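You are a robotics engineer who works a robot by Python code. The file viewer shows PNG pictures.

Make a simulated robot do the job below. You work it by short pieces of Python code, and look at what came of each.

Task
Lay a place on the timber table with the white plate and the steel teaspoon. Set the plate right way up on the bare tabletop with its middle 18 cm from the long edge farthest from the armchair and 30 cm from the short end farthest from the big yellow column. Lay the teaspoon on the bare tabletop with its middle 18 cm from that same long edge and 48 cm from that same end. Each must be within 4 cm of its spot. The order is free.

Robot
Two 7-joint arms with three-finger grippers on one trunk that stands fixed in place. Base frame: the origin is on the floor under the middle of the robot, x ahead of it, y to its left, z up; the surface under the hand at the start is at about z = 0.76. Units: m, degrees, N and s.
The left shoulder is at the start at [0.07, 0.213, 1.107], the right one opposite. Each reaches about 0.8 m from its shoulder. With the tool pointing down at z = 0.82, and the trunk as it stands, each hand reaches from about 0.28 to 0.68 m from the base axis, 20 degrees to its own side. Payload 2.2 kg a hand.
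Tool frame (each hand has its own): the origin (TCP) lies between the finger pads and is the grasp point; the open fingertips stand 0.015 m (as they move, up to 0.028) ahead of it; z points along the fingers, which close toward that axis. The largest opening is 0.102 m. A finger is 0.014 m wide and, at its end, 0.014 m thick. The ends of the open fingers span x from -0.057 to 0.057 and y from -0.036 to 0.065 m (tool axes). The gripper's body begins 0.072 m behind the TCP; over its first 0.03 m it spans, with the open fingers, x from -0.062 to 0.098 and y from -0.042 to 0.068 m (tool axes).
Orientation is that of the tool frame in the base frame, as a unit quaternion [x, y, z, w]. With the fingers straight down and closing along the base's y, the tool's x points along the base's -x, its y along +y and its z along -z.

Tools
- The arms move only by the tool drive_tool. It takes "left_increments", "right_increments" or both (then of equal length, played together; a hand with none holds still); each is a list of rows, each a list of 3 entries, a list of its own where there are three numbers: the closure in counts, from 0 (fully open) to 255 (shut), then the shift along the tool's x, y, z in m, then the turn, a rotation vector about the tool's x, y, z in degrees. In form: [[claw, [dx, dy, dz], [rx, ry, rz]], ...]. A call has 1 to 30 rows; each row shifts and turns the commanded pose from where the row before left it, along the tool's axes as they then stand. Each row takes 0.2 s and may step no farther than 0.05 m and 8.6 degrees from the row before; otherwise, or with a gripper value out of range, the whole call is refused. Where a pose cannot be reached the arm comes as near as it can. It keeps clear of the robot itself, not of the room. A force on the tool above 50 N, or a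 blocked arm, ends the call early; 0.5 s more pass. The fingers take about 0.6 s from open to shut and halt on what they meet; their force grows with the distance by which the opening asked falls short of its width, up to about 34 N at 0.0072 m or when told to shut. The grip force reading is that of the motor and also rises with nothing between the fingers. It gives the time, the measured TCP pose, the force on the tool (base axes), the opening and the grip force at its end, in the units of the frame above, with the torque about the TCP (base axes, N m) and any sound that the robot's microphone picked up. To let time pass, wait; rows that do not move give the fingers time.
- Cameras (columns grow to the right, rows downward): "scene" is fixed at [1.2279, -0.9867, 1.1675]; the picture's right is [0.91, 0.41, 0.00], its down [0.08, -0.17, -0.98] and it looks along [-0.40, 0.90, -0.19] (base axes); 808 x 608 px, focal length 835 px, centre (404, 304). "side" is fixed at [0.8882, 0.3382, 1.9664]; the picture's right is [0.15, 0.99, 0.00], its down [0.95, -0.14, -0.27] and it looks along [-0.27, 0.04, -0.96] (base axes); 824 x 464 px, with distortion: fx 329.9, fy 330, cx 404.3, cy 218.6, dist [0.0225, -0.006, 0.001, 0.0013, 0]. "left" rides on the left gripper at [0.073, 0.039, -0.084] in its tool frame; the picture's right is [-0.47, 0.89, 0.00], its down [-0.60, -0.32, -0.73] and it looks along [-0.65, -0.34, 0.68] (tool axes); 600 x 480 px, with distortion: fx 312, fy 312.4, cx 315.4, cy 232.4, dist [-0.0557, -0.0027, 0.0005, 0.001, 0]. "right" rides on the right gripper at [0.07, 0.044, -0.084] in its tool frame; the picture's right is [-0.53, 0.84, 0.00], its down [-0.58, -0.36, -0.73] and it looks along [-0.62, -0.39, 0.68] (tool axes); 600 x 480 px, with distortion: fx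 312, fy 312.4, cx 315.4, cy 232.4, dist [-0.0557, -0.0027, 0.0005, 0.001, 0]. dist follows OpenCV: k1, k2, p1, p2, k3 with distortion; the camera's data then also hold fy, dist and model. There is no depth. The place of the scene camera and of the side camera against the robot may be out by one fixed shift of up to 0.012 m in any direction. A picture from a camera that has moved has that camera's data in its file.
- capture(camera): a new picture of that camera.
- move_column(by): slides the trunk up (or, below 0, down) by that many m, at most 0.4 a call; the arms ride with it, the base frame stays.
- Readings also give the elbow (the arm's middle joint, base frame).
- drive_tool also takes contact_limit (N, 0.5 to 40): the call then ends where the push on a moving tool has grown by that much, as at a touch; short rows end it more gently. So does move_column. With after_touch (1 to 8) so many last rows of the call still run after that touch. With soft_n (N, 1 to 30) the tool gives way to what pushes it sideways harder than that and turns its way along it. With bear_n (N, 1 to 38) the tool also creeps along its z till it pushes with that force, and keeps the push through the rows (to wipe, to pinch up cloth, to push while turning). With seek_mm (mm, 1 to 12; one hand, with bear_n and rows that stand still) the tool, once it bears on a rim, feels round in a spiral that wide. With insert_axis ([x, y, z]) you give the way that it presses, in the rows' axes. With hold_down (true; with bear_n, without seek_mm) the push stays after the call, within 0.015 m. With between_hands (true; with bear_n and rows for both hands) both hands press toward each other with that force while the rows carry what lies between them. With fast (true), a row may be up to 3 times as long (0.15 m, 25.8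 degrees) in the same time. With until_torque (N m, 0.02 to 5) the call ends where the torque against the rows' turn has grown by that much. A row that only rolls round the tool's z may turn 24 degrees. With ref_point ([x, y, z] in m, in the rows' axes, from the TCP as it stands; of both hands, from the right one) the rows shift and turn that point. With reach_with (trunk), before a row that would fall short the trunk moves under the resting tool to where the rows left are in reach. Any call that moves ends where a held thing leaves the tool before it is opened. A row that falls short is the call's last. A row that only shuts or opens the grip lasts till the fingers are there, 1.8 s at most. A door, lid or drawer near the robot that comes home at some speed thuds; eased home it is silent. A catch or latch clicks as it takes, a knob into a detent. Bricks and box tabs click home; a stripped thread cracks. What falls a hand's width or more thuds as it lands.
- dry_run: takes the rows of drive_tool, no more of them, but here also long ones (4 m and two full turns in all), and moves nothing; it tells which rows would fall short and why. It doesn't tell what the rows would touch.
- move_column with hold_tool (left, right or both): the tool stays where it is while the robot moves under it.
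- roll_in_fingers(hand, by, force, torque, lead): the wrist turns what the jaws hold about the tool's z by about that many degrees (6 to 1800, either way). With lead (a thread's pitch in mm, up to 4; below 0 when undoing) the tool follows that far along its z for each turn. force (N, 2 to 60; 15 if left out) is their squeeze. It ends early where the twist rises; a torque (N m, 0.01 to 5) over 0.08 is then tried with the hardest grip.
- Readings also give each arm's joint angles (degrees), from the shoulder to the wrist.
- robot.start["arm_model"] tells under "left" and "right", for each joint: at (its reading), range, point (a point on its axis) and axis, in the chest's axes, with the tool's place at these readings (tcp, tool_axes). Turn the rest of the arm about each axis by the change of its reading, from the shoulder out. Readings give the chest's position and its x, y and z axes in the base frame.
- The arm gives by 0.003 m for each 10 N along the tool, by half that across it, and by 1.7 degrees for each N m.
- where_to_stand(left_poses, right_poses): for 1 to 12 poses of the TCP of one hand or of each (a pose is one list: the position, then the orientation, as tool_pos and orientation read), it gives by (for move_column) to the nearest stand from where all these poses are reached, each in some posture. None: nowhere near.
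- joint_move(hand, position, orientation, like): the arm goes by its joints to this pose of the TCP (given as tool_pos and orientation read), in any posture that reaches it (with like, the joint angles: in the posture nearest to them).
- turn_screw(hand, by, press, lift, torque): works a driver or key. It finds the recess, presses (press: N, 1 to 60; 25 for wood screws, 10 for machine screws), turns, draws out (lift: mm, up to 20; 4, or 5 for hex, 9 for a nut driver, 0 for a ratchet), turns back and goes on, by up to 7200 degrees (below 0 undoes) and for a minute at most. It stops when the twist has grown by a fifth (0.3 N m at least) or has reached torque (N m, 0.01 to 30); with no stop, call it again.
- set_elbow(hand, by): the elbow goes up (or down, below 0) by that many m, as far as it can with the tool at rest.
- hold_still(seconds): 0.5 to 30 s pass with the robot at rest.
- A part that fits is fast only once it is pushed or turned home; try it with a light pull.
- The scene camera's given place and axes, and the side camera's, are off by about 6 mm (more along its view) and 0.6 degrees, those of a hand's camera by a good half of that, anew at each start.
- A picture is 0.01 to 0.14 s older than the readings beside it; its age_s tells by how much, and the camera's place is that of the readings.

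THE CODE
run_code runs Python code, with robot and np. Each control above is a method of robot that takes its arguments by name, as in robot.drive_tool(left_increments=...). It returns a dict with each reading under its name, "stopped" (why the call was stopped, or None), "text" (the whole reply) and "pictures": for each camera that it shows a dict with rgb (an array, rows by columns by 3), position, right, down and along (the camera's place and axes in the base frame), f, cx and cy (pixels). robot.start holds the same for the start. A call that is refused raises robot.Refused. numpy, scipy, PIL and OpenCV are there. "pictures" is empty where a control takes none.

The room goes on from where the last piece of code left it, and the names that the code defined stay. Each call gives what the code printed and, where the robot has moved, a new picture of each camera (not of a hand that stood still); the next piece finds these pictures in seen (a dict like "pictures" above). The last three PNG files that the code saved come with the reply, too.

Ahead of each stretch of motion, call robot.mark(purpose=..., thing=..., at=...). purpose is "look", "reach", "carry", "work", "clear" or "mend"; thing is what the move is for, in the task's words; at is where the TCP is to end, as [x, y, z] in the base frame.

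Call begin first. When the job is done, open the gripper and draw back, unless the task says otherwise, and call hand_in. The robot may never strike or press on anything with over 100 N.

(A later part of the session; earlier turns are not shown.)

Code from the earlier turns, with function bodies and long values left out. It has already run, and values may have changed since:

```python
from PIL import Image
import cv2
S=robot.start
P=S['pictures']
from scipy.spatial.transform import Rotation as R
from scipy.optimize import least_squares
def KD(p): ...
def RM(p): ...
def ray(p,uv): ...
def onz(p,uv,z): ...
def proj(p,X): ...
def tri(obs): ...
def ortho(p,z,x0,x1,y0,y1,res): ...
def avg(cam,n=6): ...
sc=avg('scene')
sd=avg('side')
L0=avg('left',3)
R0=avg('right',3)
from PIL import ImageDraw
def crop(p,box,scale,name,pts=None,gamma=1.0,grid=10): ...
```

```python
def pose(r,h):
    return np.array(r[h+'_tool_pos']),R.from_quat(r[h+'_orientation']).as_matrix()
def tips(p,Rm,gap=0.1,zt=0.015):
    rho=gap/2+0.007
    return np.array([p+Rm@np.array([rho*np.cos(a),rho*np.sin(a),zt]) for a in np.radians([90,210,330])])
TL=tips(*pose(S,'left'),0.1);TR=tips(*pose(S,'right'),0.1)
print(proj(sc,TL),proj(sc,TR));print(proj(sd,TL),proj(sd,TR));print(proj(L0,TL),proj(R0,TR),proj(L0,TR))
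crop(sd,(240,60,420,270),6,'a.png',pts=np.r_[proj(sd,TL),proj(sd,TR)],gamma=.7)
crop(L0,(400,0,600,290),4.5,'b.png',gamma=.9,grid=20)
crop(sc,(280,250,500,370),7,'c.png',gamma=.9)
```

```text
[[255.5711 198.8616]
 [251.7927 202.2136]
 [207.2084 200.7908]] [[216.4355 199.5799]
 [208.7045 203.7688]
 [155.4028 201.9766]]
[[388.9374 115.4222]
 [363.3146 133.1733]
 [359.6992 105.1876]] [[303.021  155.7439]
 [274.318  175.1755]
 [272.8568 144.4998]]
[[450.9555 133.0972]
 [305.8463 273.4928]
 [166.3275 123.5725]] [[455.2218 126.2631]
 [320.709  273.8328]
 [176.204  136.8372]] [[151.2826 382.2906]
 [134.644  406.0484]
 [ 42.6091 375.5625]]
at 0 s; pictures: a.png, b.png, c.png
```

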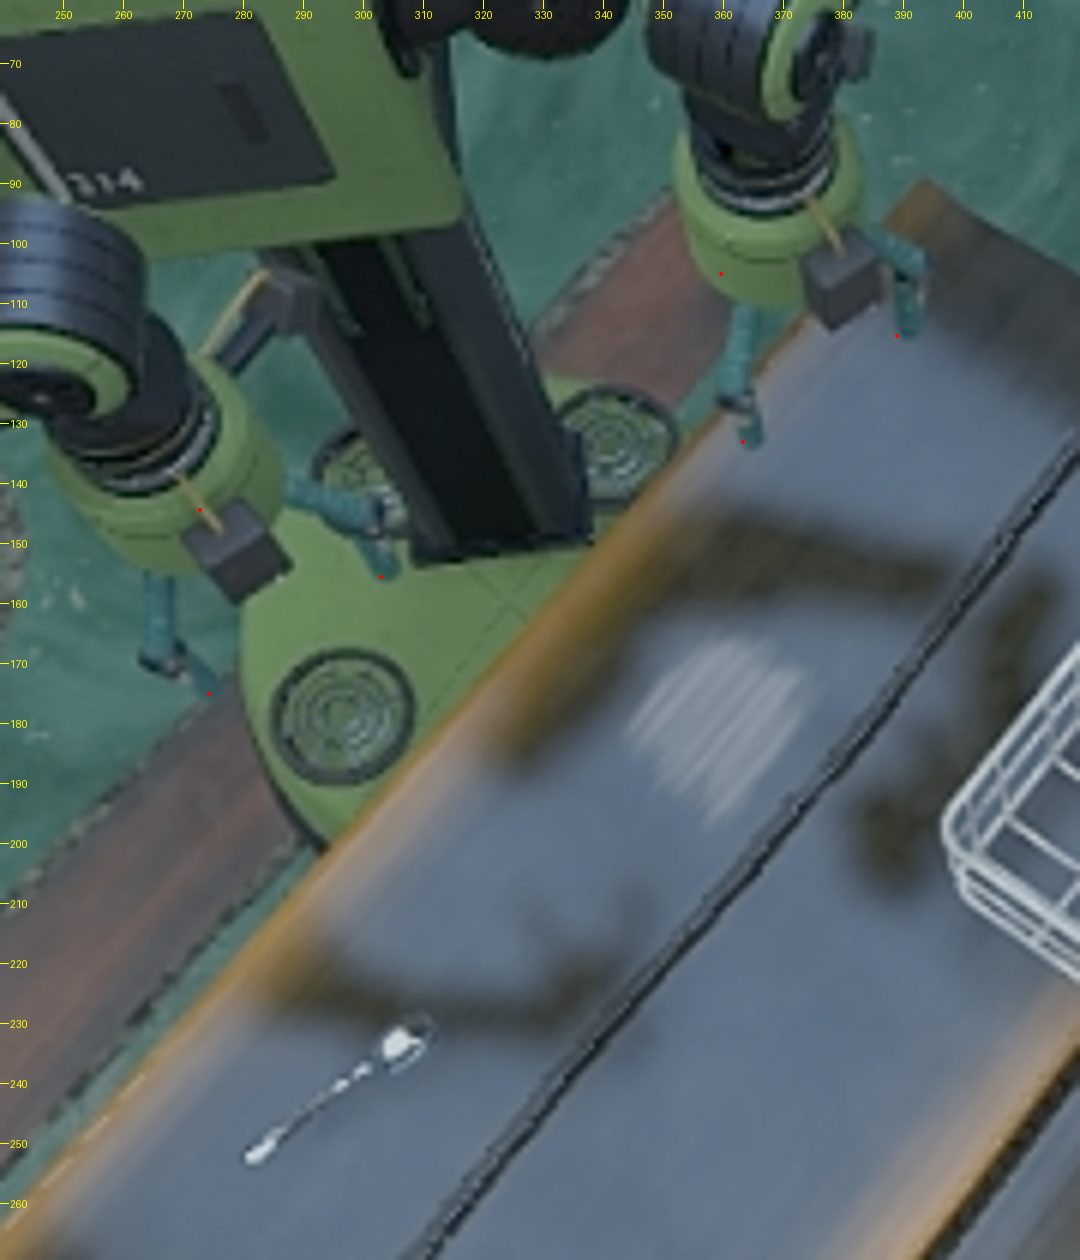

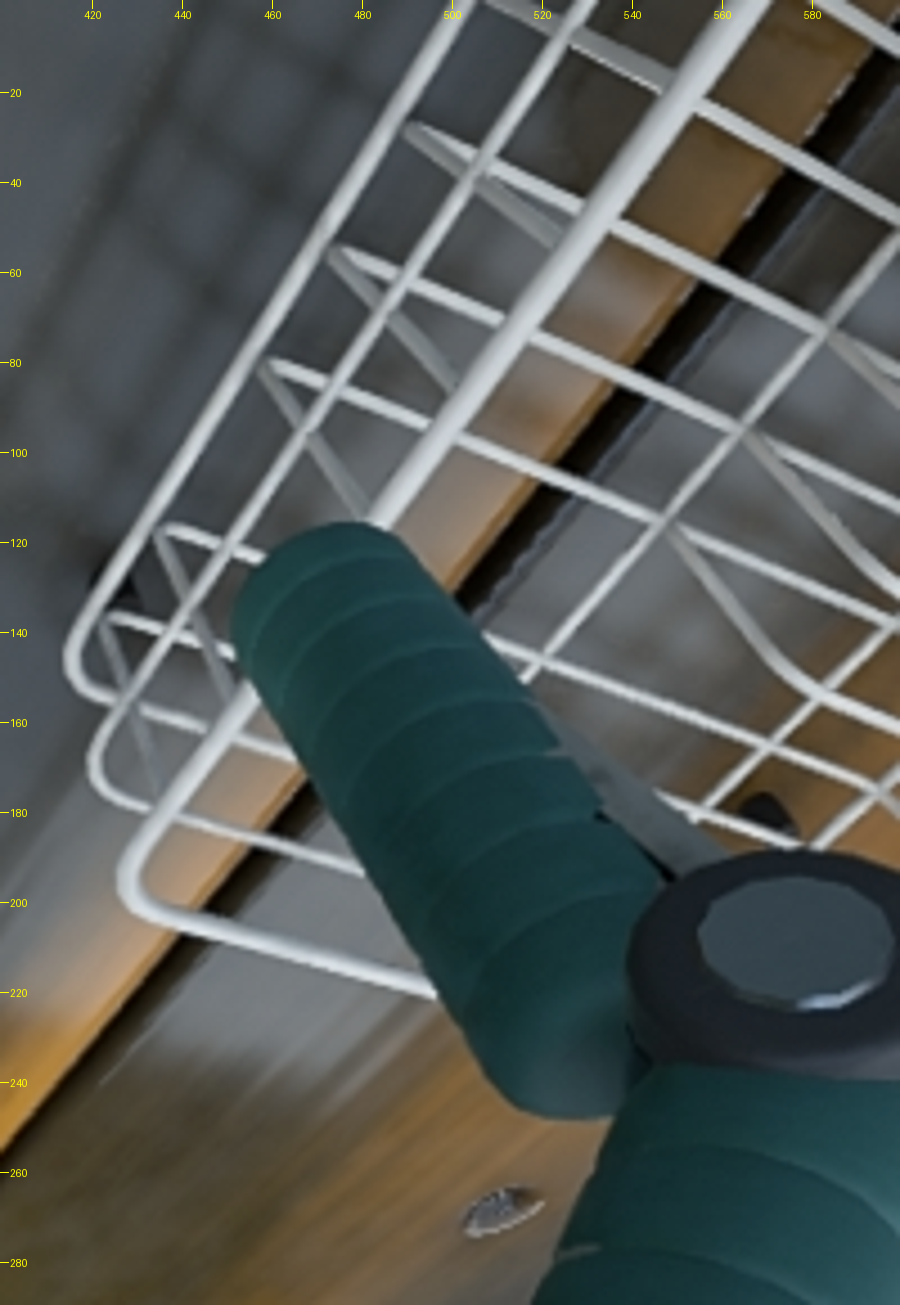

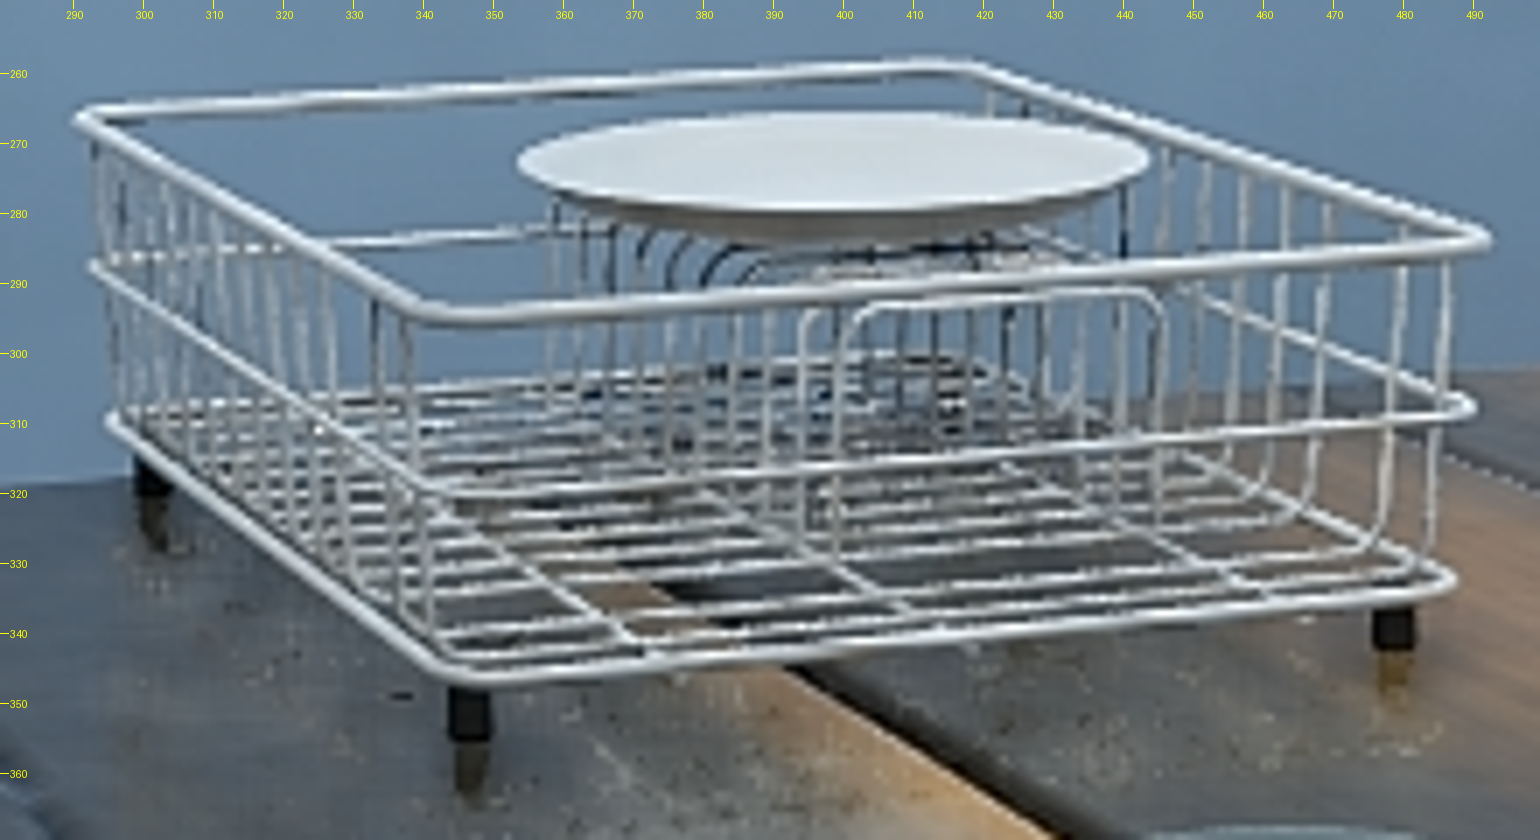

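```python
def multi(items,name,cols=2):
    ims=[]
    for it in items:
        p,box,s=it[:3]; kw=it[3] if len(it)>3 else {}
        crop(p,box,s,'/tmp/_t.bmp',**kw); ims.append(Image.open('/tmp/_t.bmp').copy())
    w=max(i.width for i in ims);h=max(i.height for i in ims)
    o=Image.new('RGB',(w*cols,h*((len(ims)+cols-1)//cols)))
    for k,i in enumerate(ims): o.paste(i,((k%cols)*w,(k//cols)*h))
    o.save(name)
multi([(sc,(230,390,300,460),9),(sd,(270,220,320,270),12),(L0,(200,220,260,280),10),(R0,(295,108,375,188),8)],'a.png')
multi([(sc,(415,390,465,430),10),(sd,(325,270,375,310),10),(L0,(320,255,370,295),10),(sc,(560,345,610,385),10),(sd,(425,300,475,340),10),(L0,(485,250,535,290),10),(sc,(755,418,805,458),10),(sd,(360,420,410,460),10),(L0,(398,325,448,375),8)],'b.png',3)
```

```text
at 0 s; pictures: a.png, b.png
```

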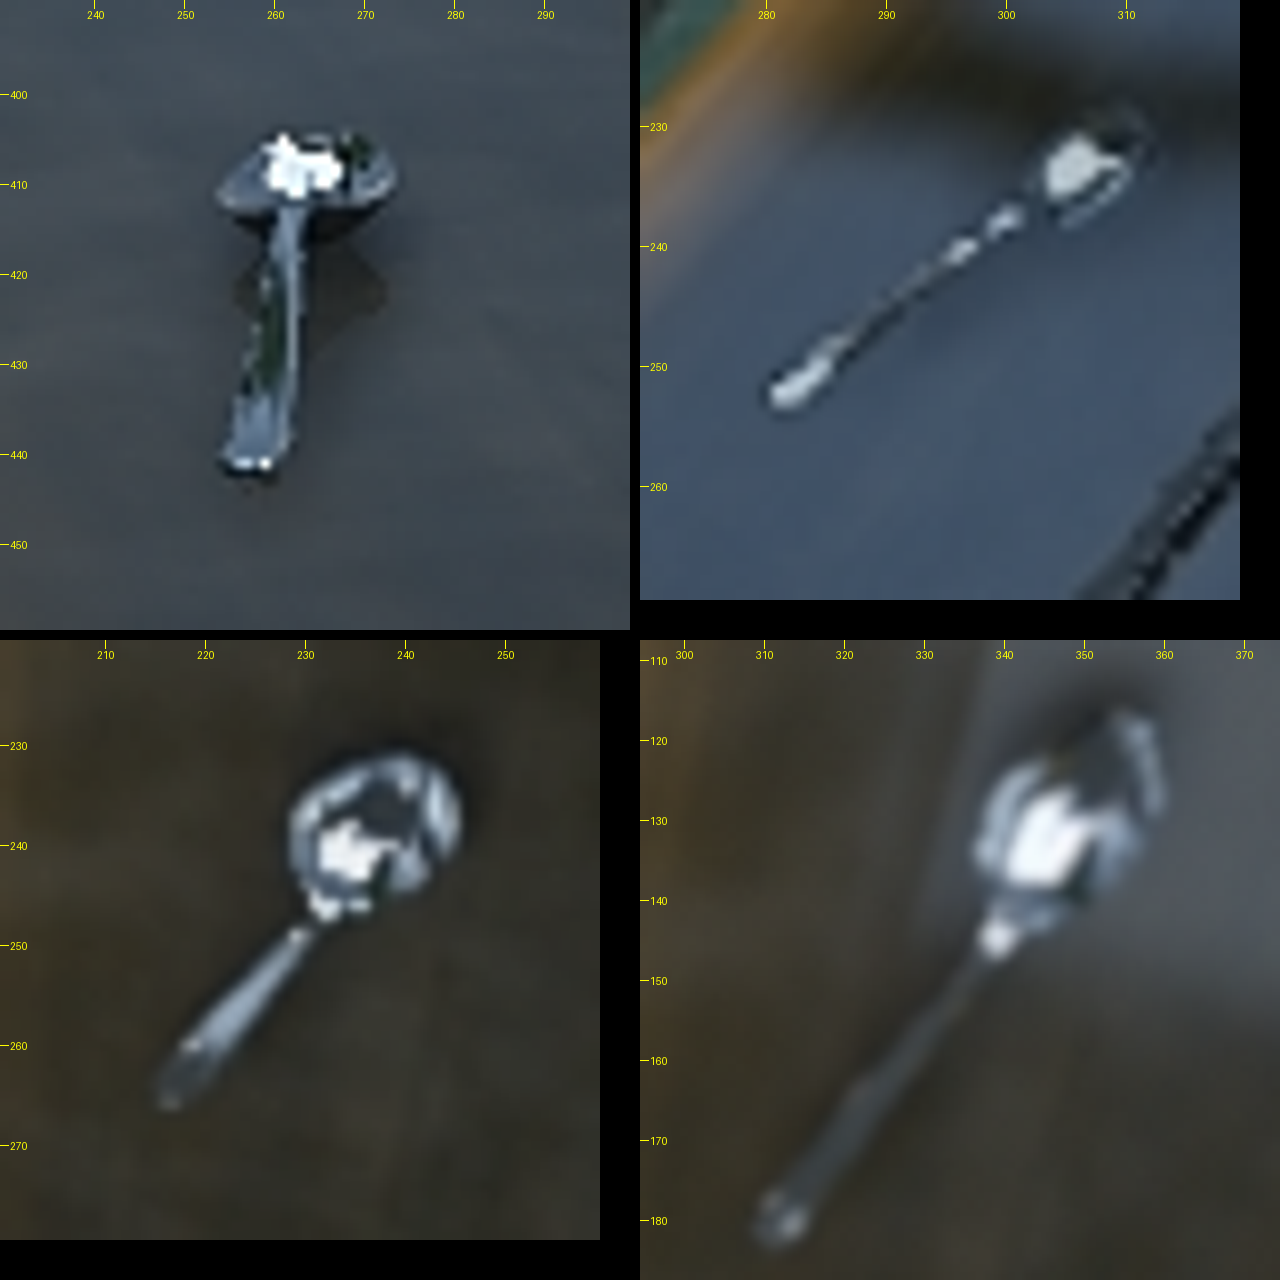

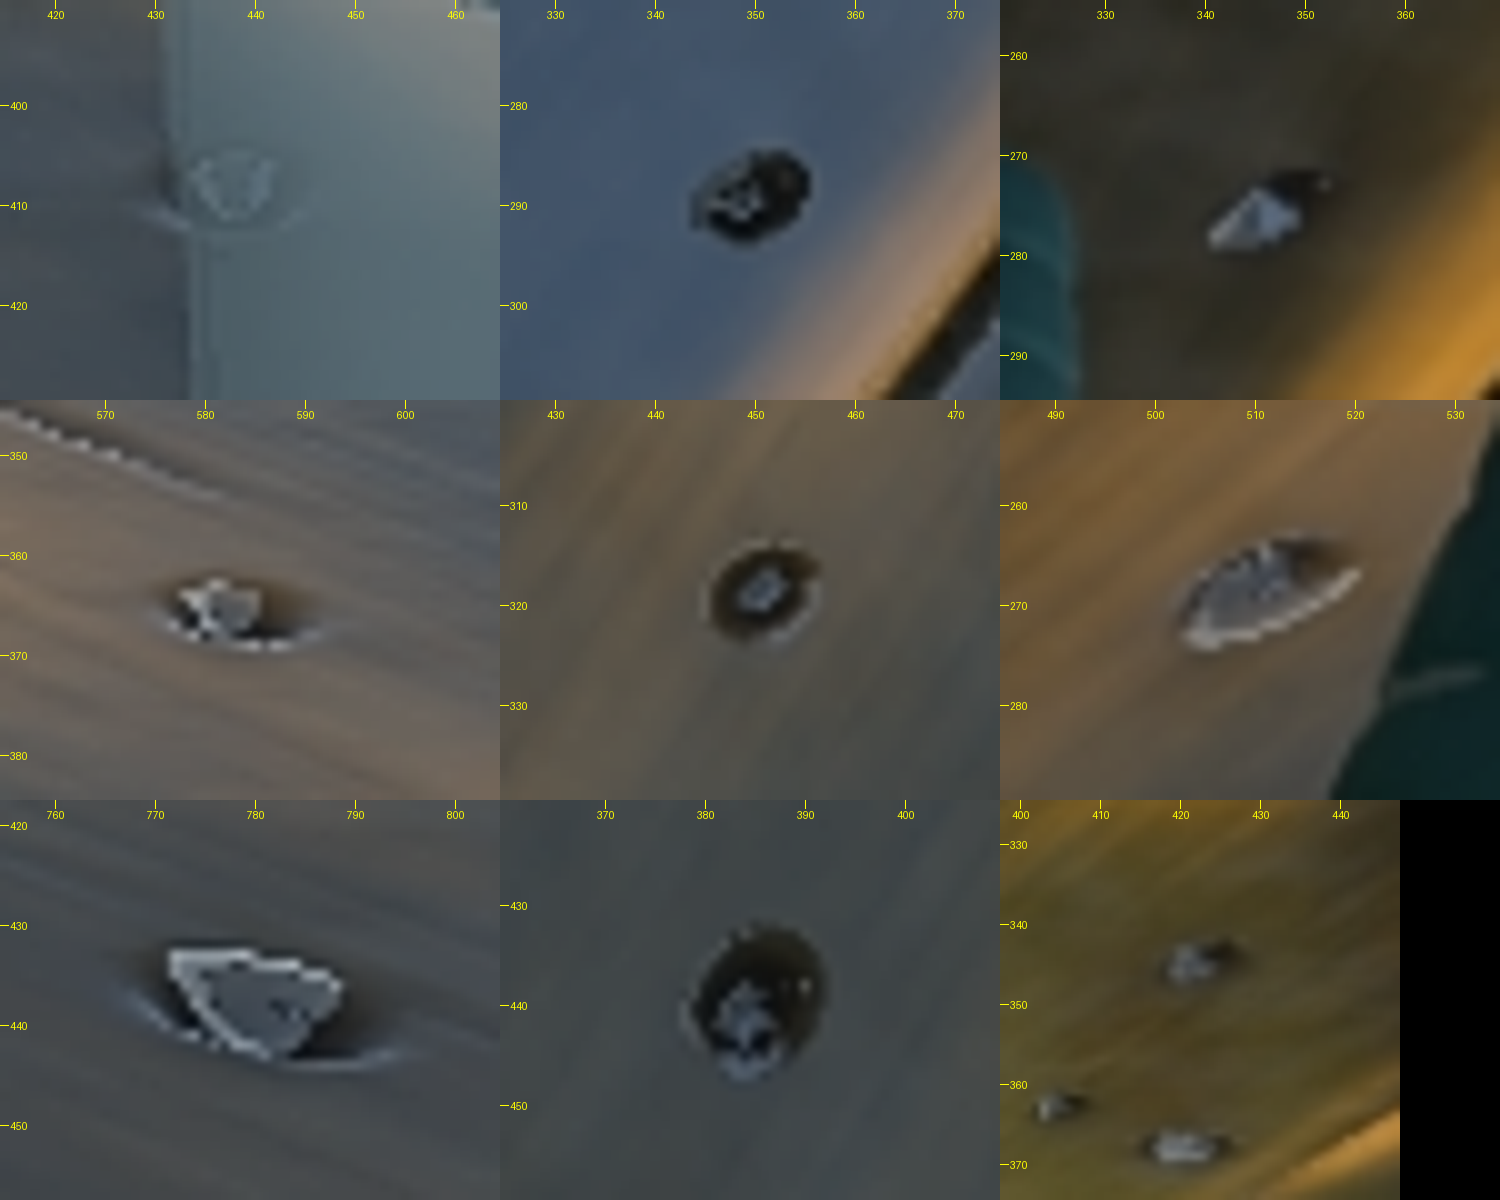

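```python
cams0={'sc':sc,'sd':sd,'L':L0,'R':R0}
def adj(p,x):
    # x: rotvec (camera axes, rad), shift (camera axes)
    q=dict(p);M=RM(p); U,_,Vt=np.linalg.svd(M);M=U@Vt
    M2=R.from_rotvec(x[:3]).as_matrix()@M
    q['right'],q['down'],q['along']=M2; q['position']=p['position']+x[3:6]@M
    return q
feat={
 'k1':({'sc':(437.5,408.3),'sd':(349.7,289),'L':(346.5,275.3)},0.0),
 'k2':({'sc':(583,365.5),'sd':(450.7,318.7),'L':(511,268.3)},0.0),
 'k3':({'sc':(780.5,438.3),'sd':(385.3,439.3),'L':(422,344.7)},0.0),
 'k4':({'sc':(588,325.5),'sd':(544,285.7)},0.0),
 'se':({'sc':(257,441.5),'sd':(280.5,253.3),'L':(216,266),'R':(310.5,182.5)},None),
 'sb':({'sc':(264,408.5),'sd':(306.8,233.5),'L':(237,239),'R':(348.3,129.7)},None),
 'c1':({'sc':(142.5,330.5),'sd':(393.3,89)},0.0),
 'c2':({'sc':(658,289),'sd':(707.5,286.5)},0.0),
 'pl':({'sc':(398.6,272.2),'sd':(484.2,179)},None),
 'gl':({'sc':(465.7,378.5),'sd':(286,334),'R':(406.5,301)},None),
 'mk':({'sc':(464.5,452.5),'sd':(292.5,331.5),'R':(397,262)},None),
}
names=list(feat)
X0=np.array([tri([(cams0[c],uv) for c,uv in feat[n][0].items()])[0] for n in names])
tipobs=[('sc','R',0,(209.3,189.7),.7),('sc','R',1,(200.3,193),.7),('sc','R',2,(146,191.8),.7),('sc','L',0,(249.8,191),.7),('sc','L',1,(246,193.8),.7),
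 ('sd','L',0,(390.6,114.5),.7),('sd','L',1,(364.8,132.3),.7),('sd','R',0,(304,154.5),.7),('sd','R',1,(274.7,174),.7),('L','R',2,(38,377),1.5),
 ('L','L',0,(470,132),5),('L','L',1,(314,278),5),('L','L',2,(173,119),5),('R','R',0,(455,130),5),('R','R',1,(320,278),5),('R','R',2,(173,142),5)]
def res(x):
    C={c:adj(cams0[c],x[6*i:6*i+6]) for i,c in enumerate(cams0)}
    zt,gap,ztab=x[24:27];X=x[27:].reshape(-1,3);r=[]
    for i,(sa,sp) in enumerate([(.6,.01),(.6,.01),(.3,.003),(.3,.003)]):
        r+=list(x[6*i:6*i+3]/np.radians(sa))+list(x[6*i+3:6*i+6]/sp)
    r+=[(zt-.015)/.001,(gap-.101)/.002,(ztab-.76)/.005]
    T={'L':tips(*pose(S,'left'),gap,zt),'R':tips(*pose(S,'right'),gap,zt)}
    for c,h,k,uv,s in tipobs: r+=list((proj(C[c],T[h][k])-uv)/s)
    for n,Xn in zip(names,X):
        for c,uv in feat[n][0].items(): r+=list((proj(C[c],Xn)-uv)/(1.5 if n[0]=='c' else .6))
        if feat[n][1] is not None: r.append((Xn[2]-ztab)/.002)
    return np.array(r)
sol=least_squares(res,np.r_[np.zeros(24),.015,.1,.76,X0.ravel()],x_scale=.01)
x=sol.x;print(sol.cost,len(sol.fun));print(np.round(sol.fun,1))
corr={c:x[6*i:6*i+6] for i,c in enumerate(cams0)}
for c in corr: print(c,np.degrees(corr[c][:3]),corr[c][3:])
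print(x[24:27])
F=dict(zip(names,x[27:].reshape(-1,3)))
for n in F: print(n,F[n])
C={c:adj(cams0[c],corr[c]) for c in cams0}
```

```text
23.345664696665814 127
[-0.1  0.  -0.7  1.   1.8  0.6 -0.2  0.1  0.3 -0.4  0.3  0.9  0.7 -1.3
  1.2 -1.4 -0.2  0.9  1.  -0.5 -1.6  0.3 -0.5 -0.6 -0.6  0.5 -0.6 -0.2
 -0.2  0.6 -0.1  0.6  0.1 -0.3 -0.3 -0.9 -0.3  0.5 -0.2 -0.3  0.2  0.3
  0.2 -0.   0.7  0.9 -0.7 -0.3  0.1 -0.5 -0.4 -0.7  0.1 -0.4 -0.3 -0.2
 -0.4 -0.4 -0.1 -0.2  0.1 -0.3  0.3  0.4 -0.1  0.4  0.1  0.   0.3 -0.3
 -0.3  0.   0.1 -0.2 -0.1 -1.1  0.5  1.2  0.1 -0.8 -0.   0.1  0.   0.
  0.1  0.4  0.1 -0.9 -0.5 -0.6  0.2  0.4 -0.3 -0.1  0.3 -0.3 -0.  -0.7
  0.5  0.7 -0.3 -0.1  0.1  0.1  0.1  0.1  0.3 -0.2 -0.2 -0.4 -0.1  0.3
  0.1 -0.2 -0.4  0.4 -0.  -0.9 -0.7  0.2 -0.3 -0.5  0.2  2.9  0.5 -1.
  1.5]
sc [-0.0702  0.0098 -0.3958] [0.0099 0.0182 0.0058]
sd [-0.1436  0.0553  0.1781] [-0.0035  0.0028  0.0087]
L [ 0.2246 -0.3884  0.359 ] [-0.0043 -0.0006  0.0026]
R [ 0.3112 -0.1449 -0.4826] [ 0.0008 -0.0014 -0.0018]
[0.0144 0.1021 0.7571]
k1 [0.7826 0.1525 0.7578]
k2 [0.9313 0.4916 0.7573]
k3 [1.2594 0.2179 0.7554]
k4 [0.8673 0.8388 0.7572]
se [ 0.6173 -0.0857  0.761 ]
sb [0.5605 0.0172 0.7697]
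c1 [-0.0198  0.4181  0.7572]
c2 [0.9454 1.4014 0.7569]
pl [0.4816 0.6757 0.8783]
gl [ 0.8978 -0.0407  0.8676]
mk [ 0.8973 -0.0439  0.7723]
at 0 s; pictures: none, as the robot has not moved
```

```python
ZT=0.757
e=(F['c2']-F['c1'])[:2];ang=np.arctan2(e[1],e[0]);print(np.degrees(ang))
O=np.r_[F['c1'][:2],0];V=np.array([np.cos(ang),np.sin(ang),0]);U=np.array([V[1],-V[0],0])
def T2B(u,v,z=ZT): return O+u*U+v*V+np.array([0,0,z])
def B2T(X): X=np.asarray(X);return np.stack([(X-O)@U,(X-O)@V,X[...,2]],-1)
def orthoT(p,z,u0,u1,v0,v1,res,name,gamma=.8,marks=True,step=.05):
    us=np.arange(u0,u1,res);vs=np.arange(v1,v0,-res)
    Vv,Uu=np.meshgrid(vs,us,indexing='ij')
    pts=O+Uu.ravel()[:,None]*U+Vv.ravel()[:,None]*V+[0,0,z]
    Xc=(pts-p['position'])@RM(p).T
    xn=Xc[:,0]/Xc[:,2];yn=Xc[:,1]/Xc[:,2];K,D=KD(p);r2=xn*xn+yn*yn;k=1+D[0]*r2+D[1]*r2*r2
    u=K[0,0]*(xn*k+2*D[2]*xn*yn+D[3]*(r2+2*xn*xn))+K[0,2];v=K[1,1]*(yn*k+D[2]*(r2+2*yn*yn)+2*D[3]*xn*yn)+K[1,2]
    u[(Xc[:,2]<.01)|(r2>3)]=-10
    a=cv2.remap(p['rgb'],u.reshape(Uu.shape).astype(np.float32),v.reshape(Uu.shape).astype(np.float32),cv2.INTER_CUBIC)
    im=Image.fromarray((255*(a/255.)**gamma).astype(np.uint8));d=ImageDraw.Draw(im)
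    f=lambda u,v:((u-u0)/res,(v1-v)/res)
    for u in np.arange(np.ceil(u0/step)*step,u1,step):
        d.text((f(u,0)[0]-10,2),'%.2f'%u,fill='yellow')
        for v in np.arange(np.ceil(v0/step)*step,v1,step):
            a,b=f(u,v);d.ellipse([a-1,b-1,a+1,b+1],fill='yellow')
    for v in np.arange(np.ceil(v0/step)*step,v1,step): d.text((2,f(0,v)[1]-5),'%.2f'%v,fill='yellow')
    if marks:
        d.ellipse([*f(.2,.28),*f(.4,.08)],outline='red');d.line([*f(.48,.11),*f(.48,.25)],fill='red')
    im.save(name)
orthoT(C['sd'],ZT,-.1,1.3,-.1,.8,.001,'a.png')
orthoT(C['L'],ZT,-.1,1.3,-.1,.8,.001,'b.png')
orthoT(C['sc'],ZT,-.1,1.3,-.1,.8,.001,'c.png')
print(T2B(.3,.18),T2B(.48,.18),B2T(F['pl']))
```

```text
45.53461194850074
[0.3204 0.3364 0.757 ] [0.4488 0.2103 0.757 ] [0.1774 0.5351 0.8783]
at 0 s; pictures: a.png, b.png, c.png
```

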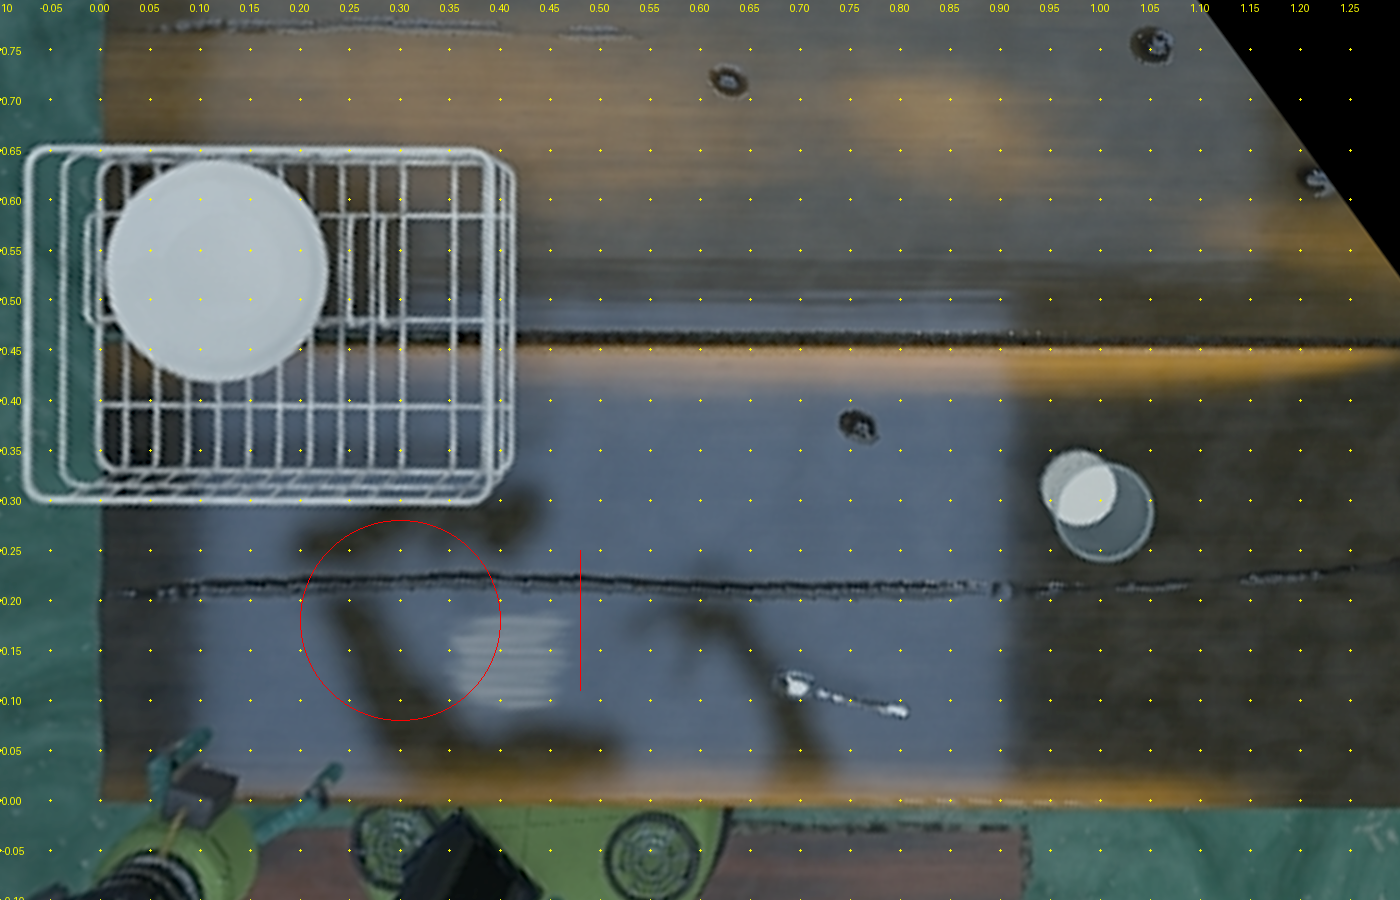

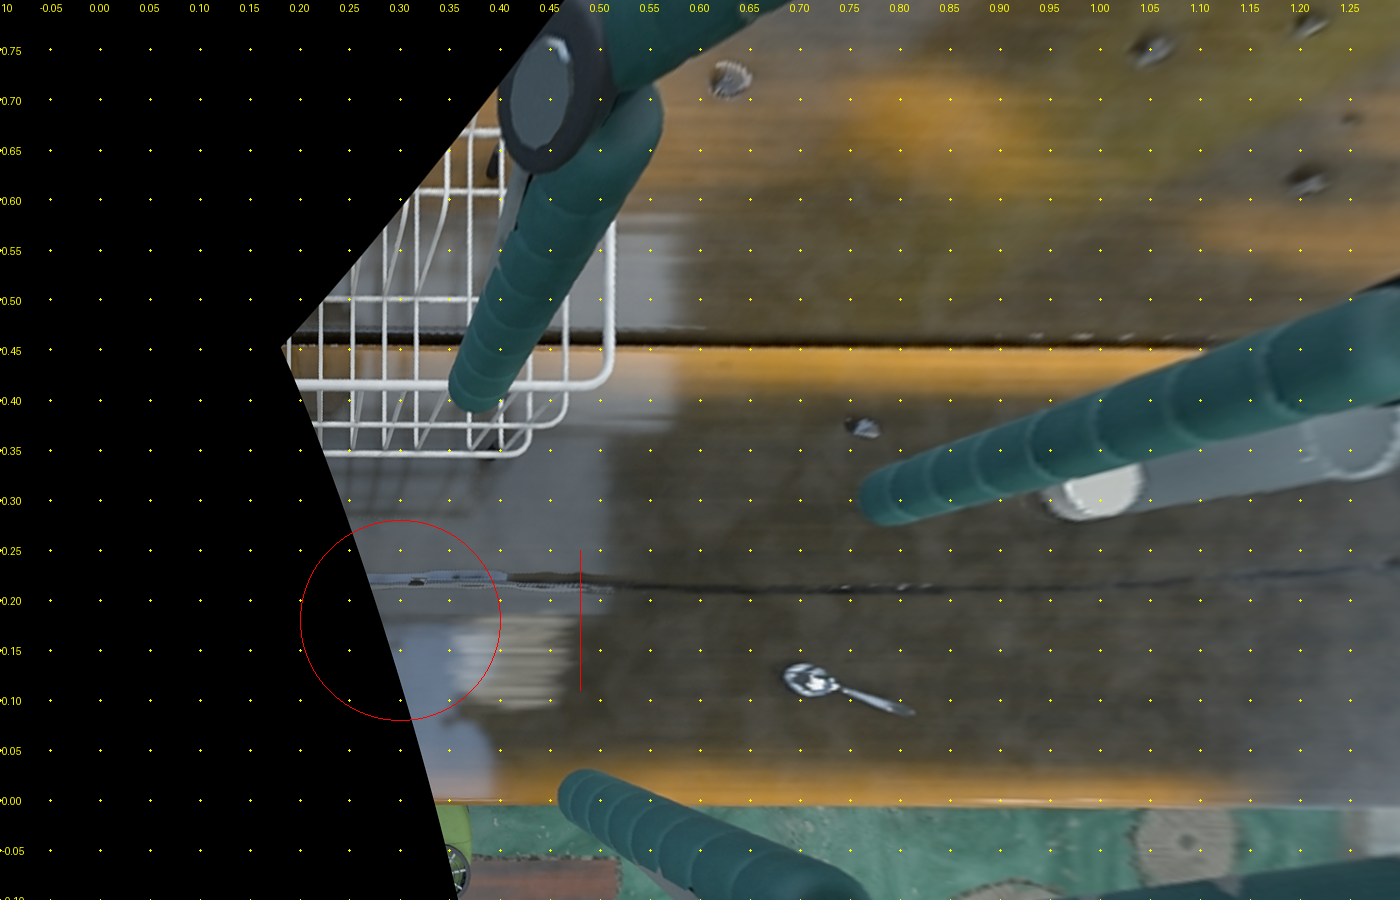

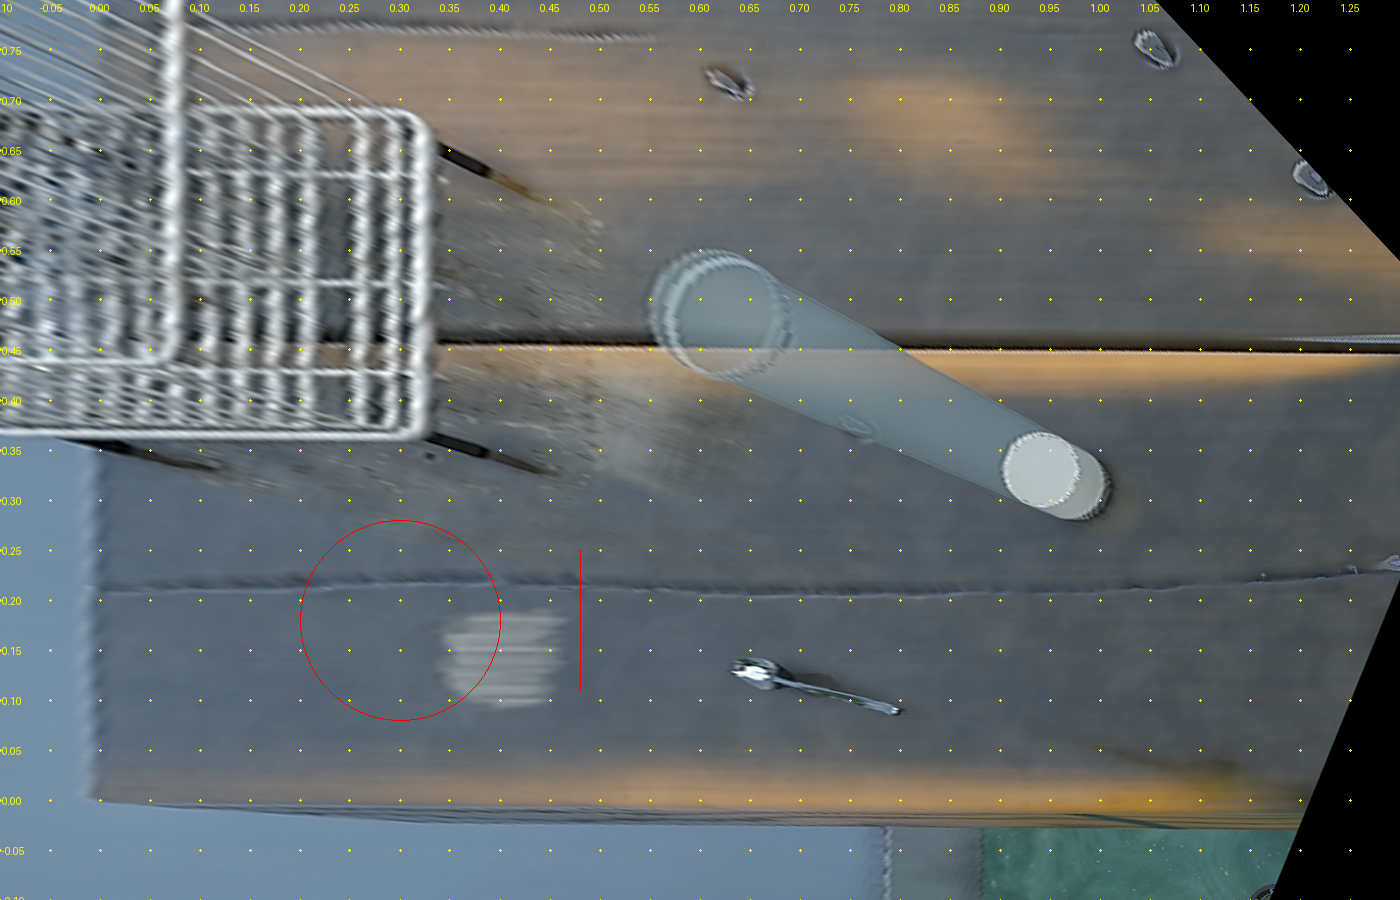

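```python
from scipy.ndimage import map_coordinates
def lum(p): return p['rgb'].astype(float).mean(2)
# rack top rim: height from side+scene+left
def lineV(p,uv,z): return B2T(onz(p,uv,z))
for z in [.87,.875,.88,.885]:
    print(z,'near side v:',lineV(C['sd'],(430,155.5),z)[:2],lineV(C['sc'],(315,279.3),z)[:2],lineV(C['L'],(520,66),z)[:2],' end u:',lineV(C['sd'],(430,223.5),z)[:2],lineV(C['sc'],(420,289.2),z)[:2],lineV(C['L'],(470,212.3),z)[:2])
orthoT(C['sd'],.878,-.05,.5,.25,.7,.0005,'a.png',marks=False)
# plate rim edge points
def rimpts(p,c,r,angs,ch=0,w=3):
    img=p['rgb'][...,ch].astype(float);out=[]
    for a in angs:
        f=lambda a:proj(p,c+r*np.array([np.cos(a),np.sin(a),0]))
        q=f(a);t=f(a+.01)-f(a-.01);n=np.array([t[1],-t[0]]);n/=np.linalg.norm(n)
        if n@(q-proj(p,c))<0:n=-n
        s=np.arange(-w,w,.1);g=map_coordinates(img,[q[1]+s*n[1],q[0]+s*n[0]],order=3)
        d=np.gradient(g);k=np.argmin(d);out.append(q+s[k]*n)
    return np.array(out)
A=np.radians(np.arange(0,360,8))
e_sd=rimpts(C['sd'],F['pl'],.099,A,w=2);e_sc=rimpts(C['sc'],F['pl'],.099,A,w=2)
def circ_res(p,pts,c,r):
    a=np.linspace(0,2*np.pi,1500);q=proj(p,c+r*np.c_[np.cos(a),np.sin(a),0*a])
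    o=[]
    for t in pts:
        k=np.argmin(((q[:-1]-t)**2).sum(1));d=q[k+1]-q[k];d/=np.linalg.norm(d);o.append(d[0]*(t-q[k])[1]-d[1]*(t-q[k])[0])
    return np.array(o)
s=least_squares(lambda x:np.r_[circ_res(C['sd'],e_sd,x[:3],x[3]),circ_res(C['sc'],e_sc,x[:3],x[3])],np.r_[F['pl'],.099],loss='soft_l1',f_scale=.3,x_scale=.001,diff_step=1e-4)
print(s.x,np.std(s.fun));PC=s.x[:3];PR=s.x[3]
a=np.linspace(0,2*np.pi,90)
ring=lambda r,dz:PC+np.c_[r*np.cos(a),r*np.sin(a),dz+0*a]
crop(C['sc'],(345,255,455,305),13,'b.png',pts=np.r_[proj(C['sc'],ring(PR,0)),proj(C['sc'],ring(.083,-.011)),proj(C['sc'],ring(.05,-.0195))])
for z in [.85,.855,.86,.865]: print(z,lineV(C['sc'],(422,292),z),lineV(C['sd'],(462,211),z),lineV(C['L'],(595,159),z))
```

```text
0.87 near side v: [0.2123 0.3285] [0.1482 0.3526] [0.2609 0.3372]  end u: [0.4206 0.475 ] [0.3575 0.5109] [0.4305 0.4089]
0.875 near side v: [0.2145 0.3296] [0.1792 0.3442] [0.2603 0.3337]  end u: [0.4219 0.4754] [0.3848 0.4996] [0.427  0.4042]
0.88 near side v: [0.2168 0.3308] [0.2103 0.3357] [0.2597 0.3302]  end u: [0.4232 0.4759] [0.412  0.4883] [0.4235 0.3995]
0.885 near side v: [0.2191 0.3319] [0.2413 0.3273] [0.2591 0.3267]  end u: [0.4245 0.4764] [0.4393 0.477 ] [0.42   0.3948]
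[0.4803 0.676  0.8784 0.1002] 0.2966453102734083
0.85 [0.2826 0.5465 0.85  ] [0.3118 0.5374 0.85  ] [0.3184 0.5229 0.85  ]
0.855 [0.3093 0.5353 0.855 ] [0.3135 0.5375 0.855 ] [0.3169 0.5167 0.855 ]
0.86 [0.336  0.5242 0.86  ] [0.3153 0.5377 0.86  ] [0.3154 0.5104 0.86  ]
0.865 [0.3627 0.513  0.865 ] [0.3171 0.5379 0.865 ] [0.3139 0.5042 0.865 ]
at 0 s; pictures: a.png, b.png
```

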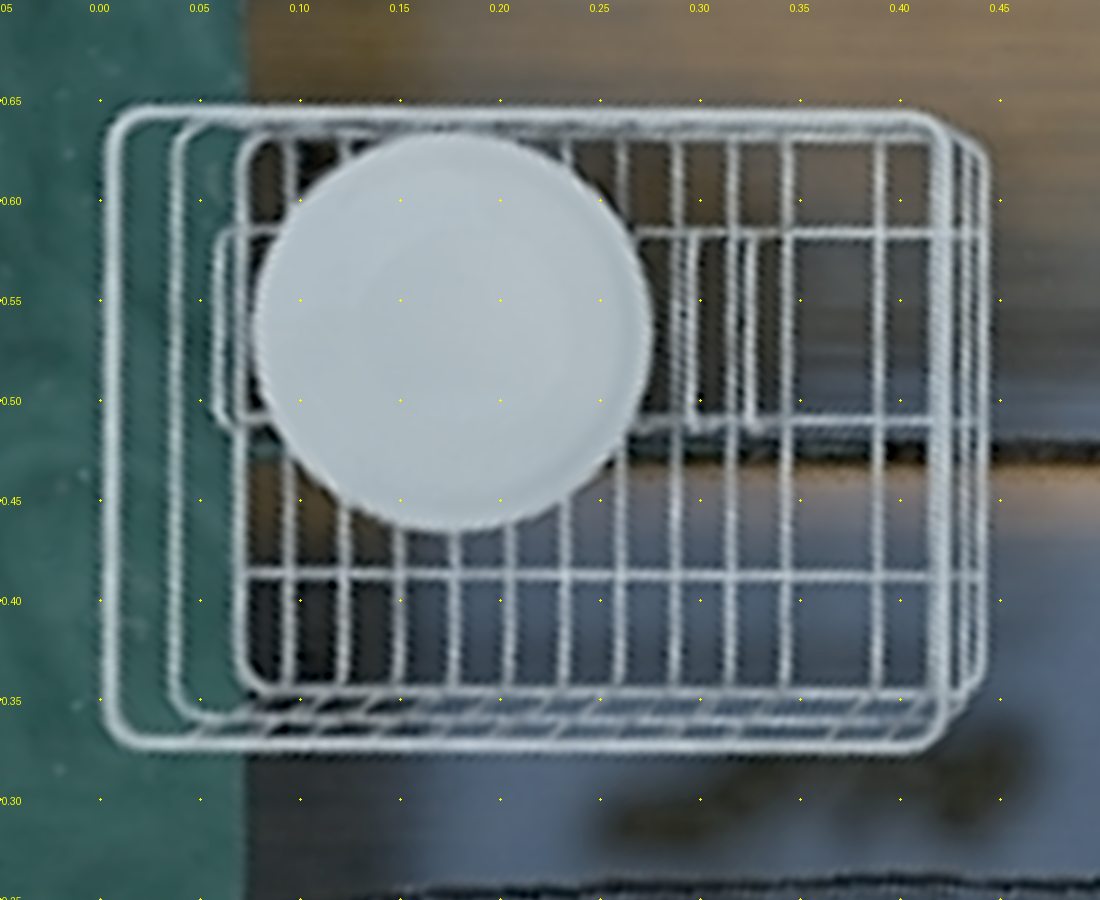

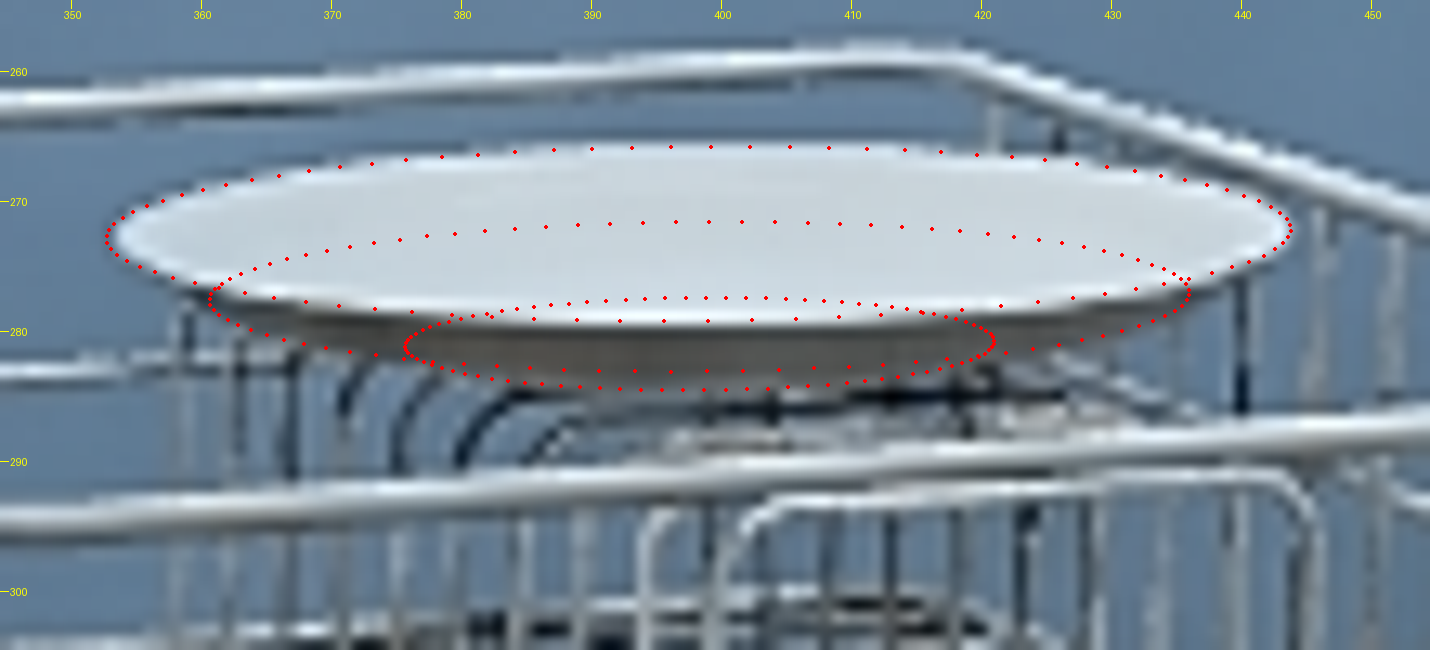

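```python
def Rtool(az,tilt):
    a,t=np.radians([az,tilt]);z=np.array([np.cos(a)*np.cos(t),np.sin(a)*np.cos(t),-np.sin(t)])
    x=np.array([-np.sin(a),np.cos(a),0]);return np.c_[x,np.cross(z,x),z]
def tipz(gap): return .028-.056+np.sqrt(.056**2-(gap/2+.016-.031)**2)
def segd(Pn,a,b):
    d=b-a;t=np.clip((Pn-a)@d/(d@d),0,1);return np.linalg.norm(Pn-a-t[:,None]*d,axis=1)
def cyld(Q,c,r,z0,z1):
    dr=np.hypot(Q[:,0]-c[0],Q[:,1]-c[1])-r;dz=np.maximum(z0-Q[:,2],Q[:,2]-z1)
    return np.where((dr>0)&(dz>0),np.hypot(dr,dz),np.maximum(dr,dz))
def handd(p,Rm,gap,W):
    Q=(W-p)@Rm;rho=gap/2+.007;zt=tipz(gap);o={}
    o['body']=min(cyld(Q,(0,0),.044,-.137,-.072).min(),cyld(Q,(0,0),.036,-.2,-.137).min(),(np.linalg.norm(Q-[0,0,-.2135],axis=1)-.05).min(),(np.linalg.norm(Q-[.075,.043,-.09],axis=1)-.028).min(),cyld(Q,(-.048,0),.022,-.12,-.078).min())
    f=[]
    for a in np.radians([90,210,330]):
        e=np.array([np.cos(a),np.sin(a),0]);k=e*(rho+.009)+[0,0,zt-.05]
        f+=[cyld(Q,e*rho,.0075,zt-.048,zt).min(),segd(Q,k,e*.031+[0,0,-.078]).min()-.011]
    o['fing']=min(f);return o
def poly(pts,n=200): return np.concatenate([np.linspace(T2B(*a),T2B(*b),n) for a,b in zip(pts,pts[1:])])
Wrim=poly([(.007,.33,.881),(.423,.33,.881),(.423,.646,.881),(.007,.646,.881),(.007,.33,.881)])
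Wloop=np.concatenate([poly([(u,.486,.78),(u,.486,.846),(u,.489,.853),(u,.496,.856),(u,.58,.856)],20) for u in np.linspace(.045,.317,60)])
def plate_grasp(az,tilt,PC=PC,over=.029,yo=.006):
    Rm=Rtool(az,tilt);h=np.array([np.cos(np.radians(az)),np.sin(np.radians(az)),0])
    rim=PC-h*.0995+[0,0,.0012]
    return rim+Rm@[0,-yo,over-.0275],Rm
for az in [5,10,15,20,25,45,66,71,76,81,86]:
    for t in [20,23,26]:
        p,Rm=plate_grasp(az,t)
        print(az,t,p,'wall %.3f'%(handd(p,Rm,.035,Wrim)['body']-.004),'loops %.3f %.3f'%(handd(p,Rm,.035,Wloop)['fing']-.0015,handd(p,Rm,.012,Wloop)['fing']-.0015))
AM=S['arm_model']
def fk(h,q,chest=np.array(S['chest position'])):
    m=AM[h];Rr=np.eye(3);t=np.zeros(3);pts=[]
    for i in range(7):
        pt=np.array(m['point'][i]);ax=np.array(m['axis'][i]);ax/=np.linalg.norm(ax)
        pts.append(Rr@pt+t+chest)
        Ri=R.from_rotvec(ax*np.radians(q[i]-m['at'][i])).as_matrix()
        t=t+Rr@(pt-Ri@pt);Rr=Rr@Ri
    return Rr@m['tcp']+t+chest,Rr@np.array(m['tool_axes']).T,np.array(pts)
def ik(h,p,Rm,q0,dz=0,w=.0005,wm=.01):
    rg=np.array(AM[h]['range']);ch=np.array(S['chest position'])+[0,0,dz]
    def f(q):
        a,b,_=fk(h,q,ch);mar=np.minimum(q-rg[:,0],rg[:,1]-q)
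        return np.r_[(a-p)*100,R.from_matrix(b@Rm.T).as_rotvec()*20,(q-q0)*w,np.maximum(0,20-mar)*wm]
    s=least_squares(f,np.clip(q0,rg[:,0]+.1,rg[:,1]-.1),bounds=(rg[:,0],rg[:,1]))
    return s.x,np.linalg.norm(s.fun[:6]),fk(h,s.x,ch)[2]
```

```text
5 20 [0.3805 0.6672 0.8735] wall -0.004 loops -0.004 0.002
5 23 [0.3802 0.6672 0.8735] wall 0.003 loops -0.003 0.002
5 26 [0.3799 0.6672 0.8736] wall 0.008 loops -0.003 0.002
10 20 [0.3817 0.6586 0.8735] wall -0.005 loops 0.001 0.006
10 23 [0.3813 0.6585 0.8735] wall 0.002 loops 0.001 0.007
10 26 [0.381  0.6585 0.8736] wall 0.009 loops 0.001 0.007
15 20 [0.3836 0.65   0.8735] wall -0.009 loops 0.005 0.011
15 23 [0.3832 0.65   0.8735] wall -0.003 loops 0.006 0.011
15 26 [0.3829 0.6499 0.8736] wall 0.003 loops 0.007 0.012
20 20 [0.3862 0.6417 0.8735] wall -0.012 loops 0.010 0.015
20 23 [0.3859 0.6416 0.8735] wall -0.006 loops 0.011 0.016
20 26 [0.3856 0.6415 0.8736] wall -0.001 loops 0.012 0.016
25 20 [0.3895 0.6336 0.8735] wall -0.015 loops 0.015 0.019
25 23 [0.3892 0.6335 0.8735] wall -0.009 loops 0.015 0.019
25 26 [0.3889 0.6334 0.8736] wall -0.004 loops 0.016 0.020
45 20 [0.4095 0.6051 0.8735] wall -0.019 loops 0.028 0.029
45 23 [0.4092 0.6049 0.8735] wall -0.014 loops 0.029 0.030
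45 26 [0.409  0.6047 0.8736] wall -0.009 loops 0.030 0.030
66 20 [0.4396 0.5845 0.8735] wall -0.015 loops 0.015 0.019
66 23 [0.4394 0.5842 0.8735] wall -0.009 loops 0.015 0.019
66 26 [0.4393 0.5839 0.8736] wall -0.004 loops 0.016 0.020
71 20 [0.4477 0.5813 0.8735] wall -0.012 loops 0.010 0.015
71 23 [0.4476 0.581  0.8735] wall -0.006 loops 0.011 0.016
71 26 [0.4475 0.5807 0.8736] wall -0.001 loops 0.012 0.016
76 20 [0.4561 0.5788 0.8735] wall -0.009 loops 0.005 0.011
76 23 [0.456  0.5785 0.8735] wall -0.003 loops 0.006 0.011
76 26 [0.4559 0.5782 0.8736] wall 0.003 loops 0.007 0.012
81 20 [0.4646 0.5771 0.8735] wall -0.005 loops 0.000 0.006
81 23 [0.4646 0.5767 0.8735] wall 0.002 loops 0.001 0.007
81 26 [0.4645 0.5764 0.8736] wall 0.008 loops 0.001 0.007
86 20 [0.4733 0.5761 0.8735] wall 0.003 loops -0.004 0.002
86 23 [0.4733 0.5757 0.8735] wall 0.008 loops -0.003 0.002
86 26 [0.4733 0.5754 0.8736] wall 0.015 loops -0.003 0.002
at 0 s; pictures: none, as the robot has not moved
```

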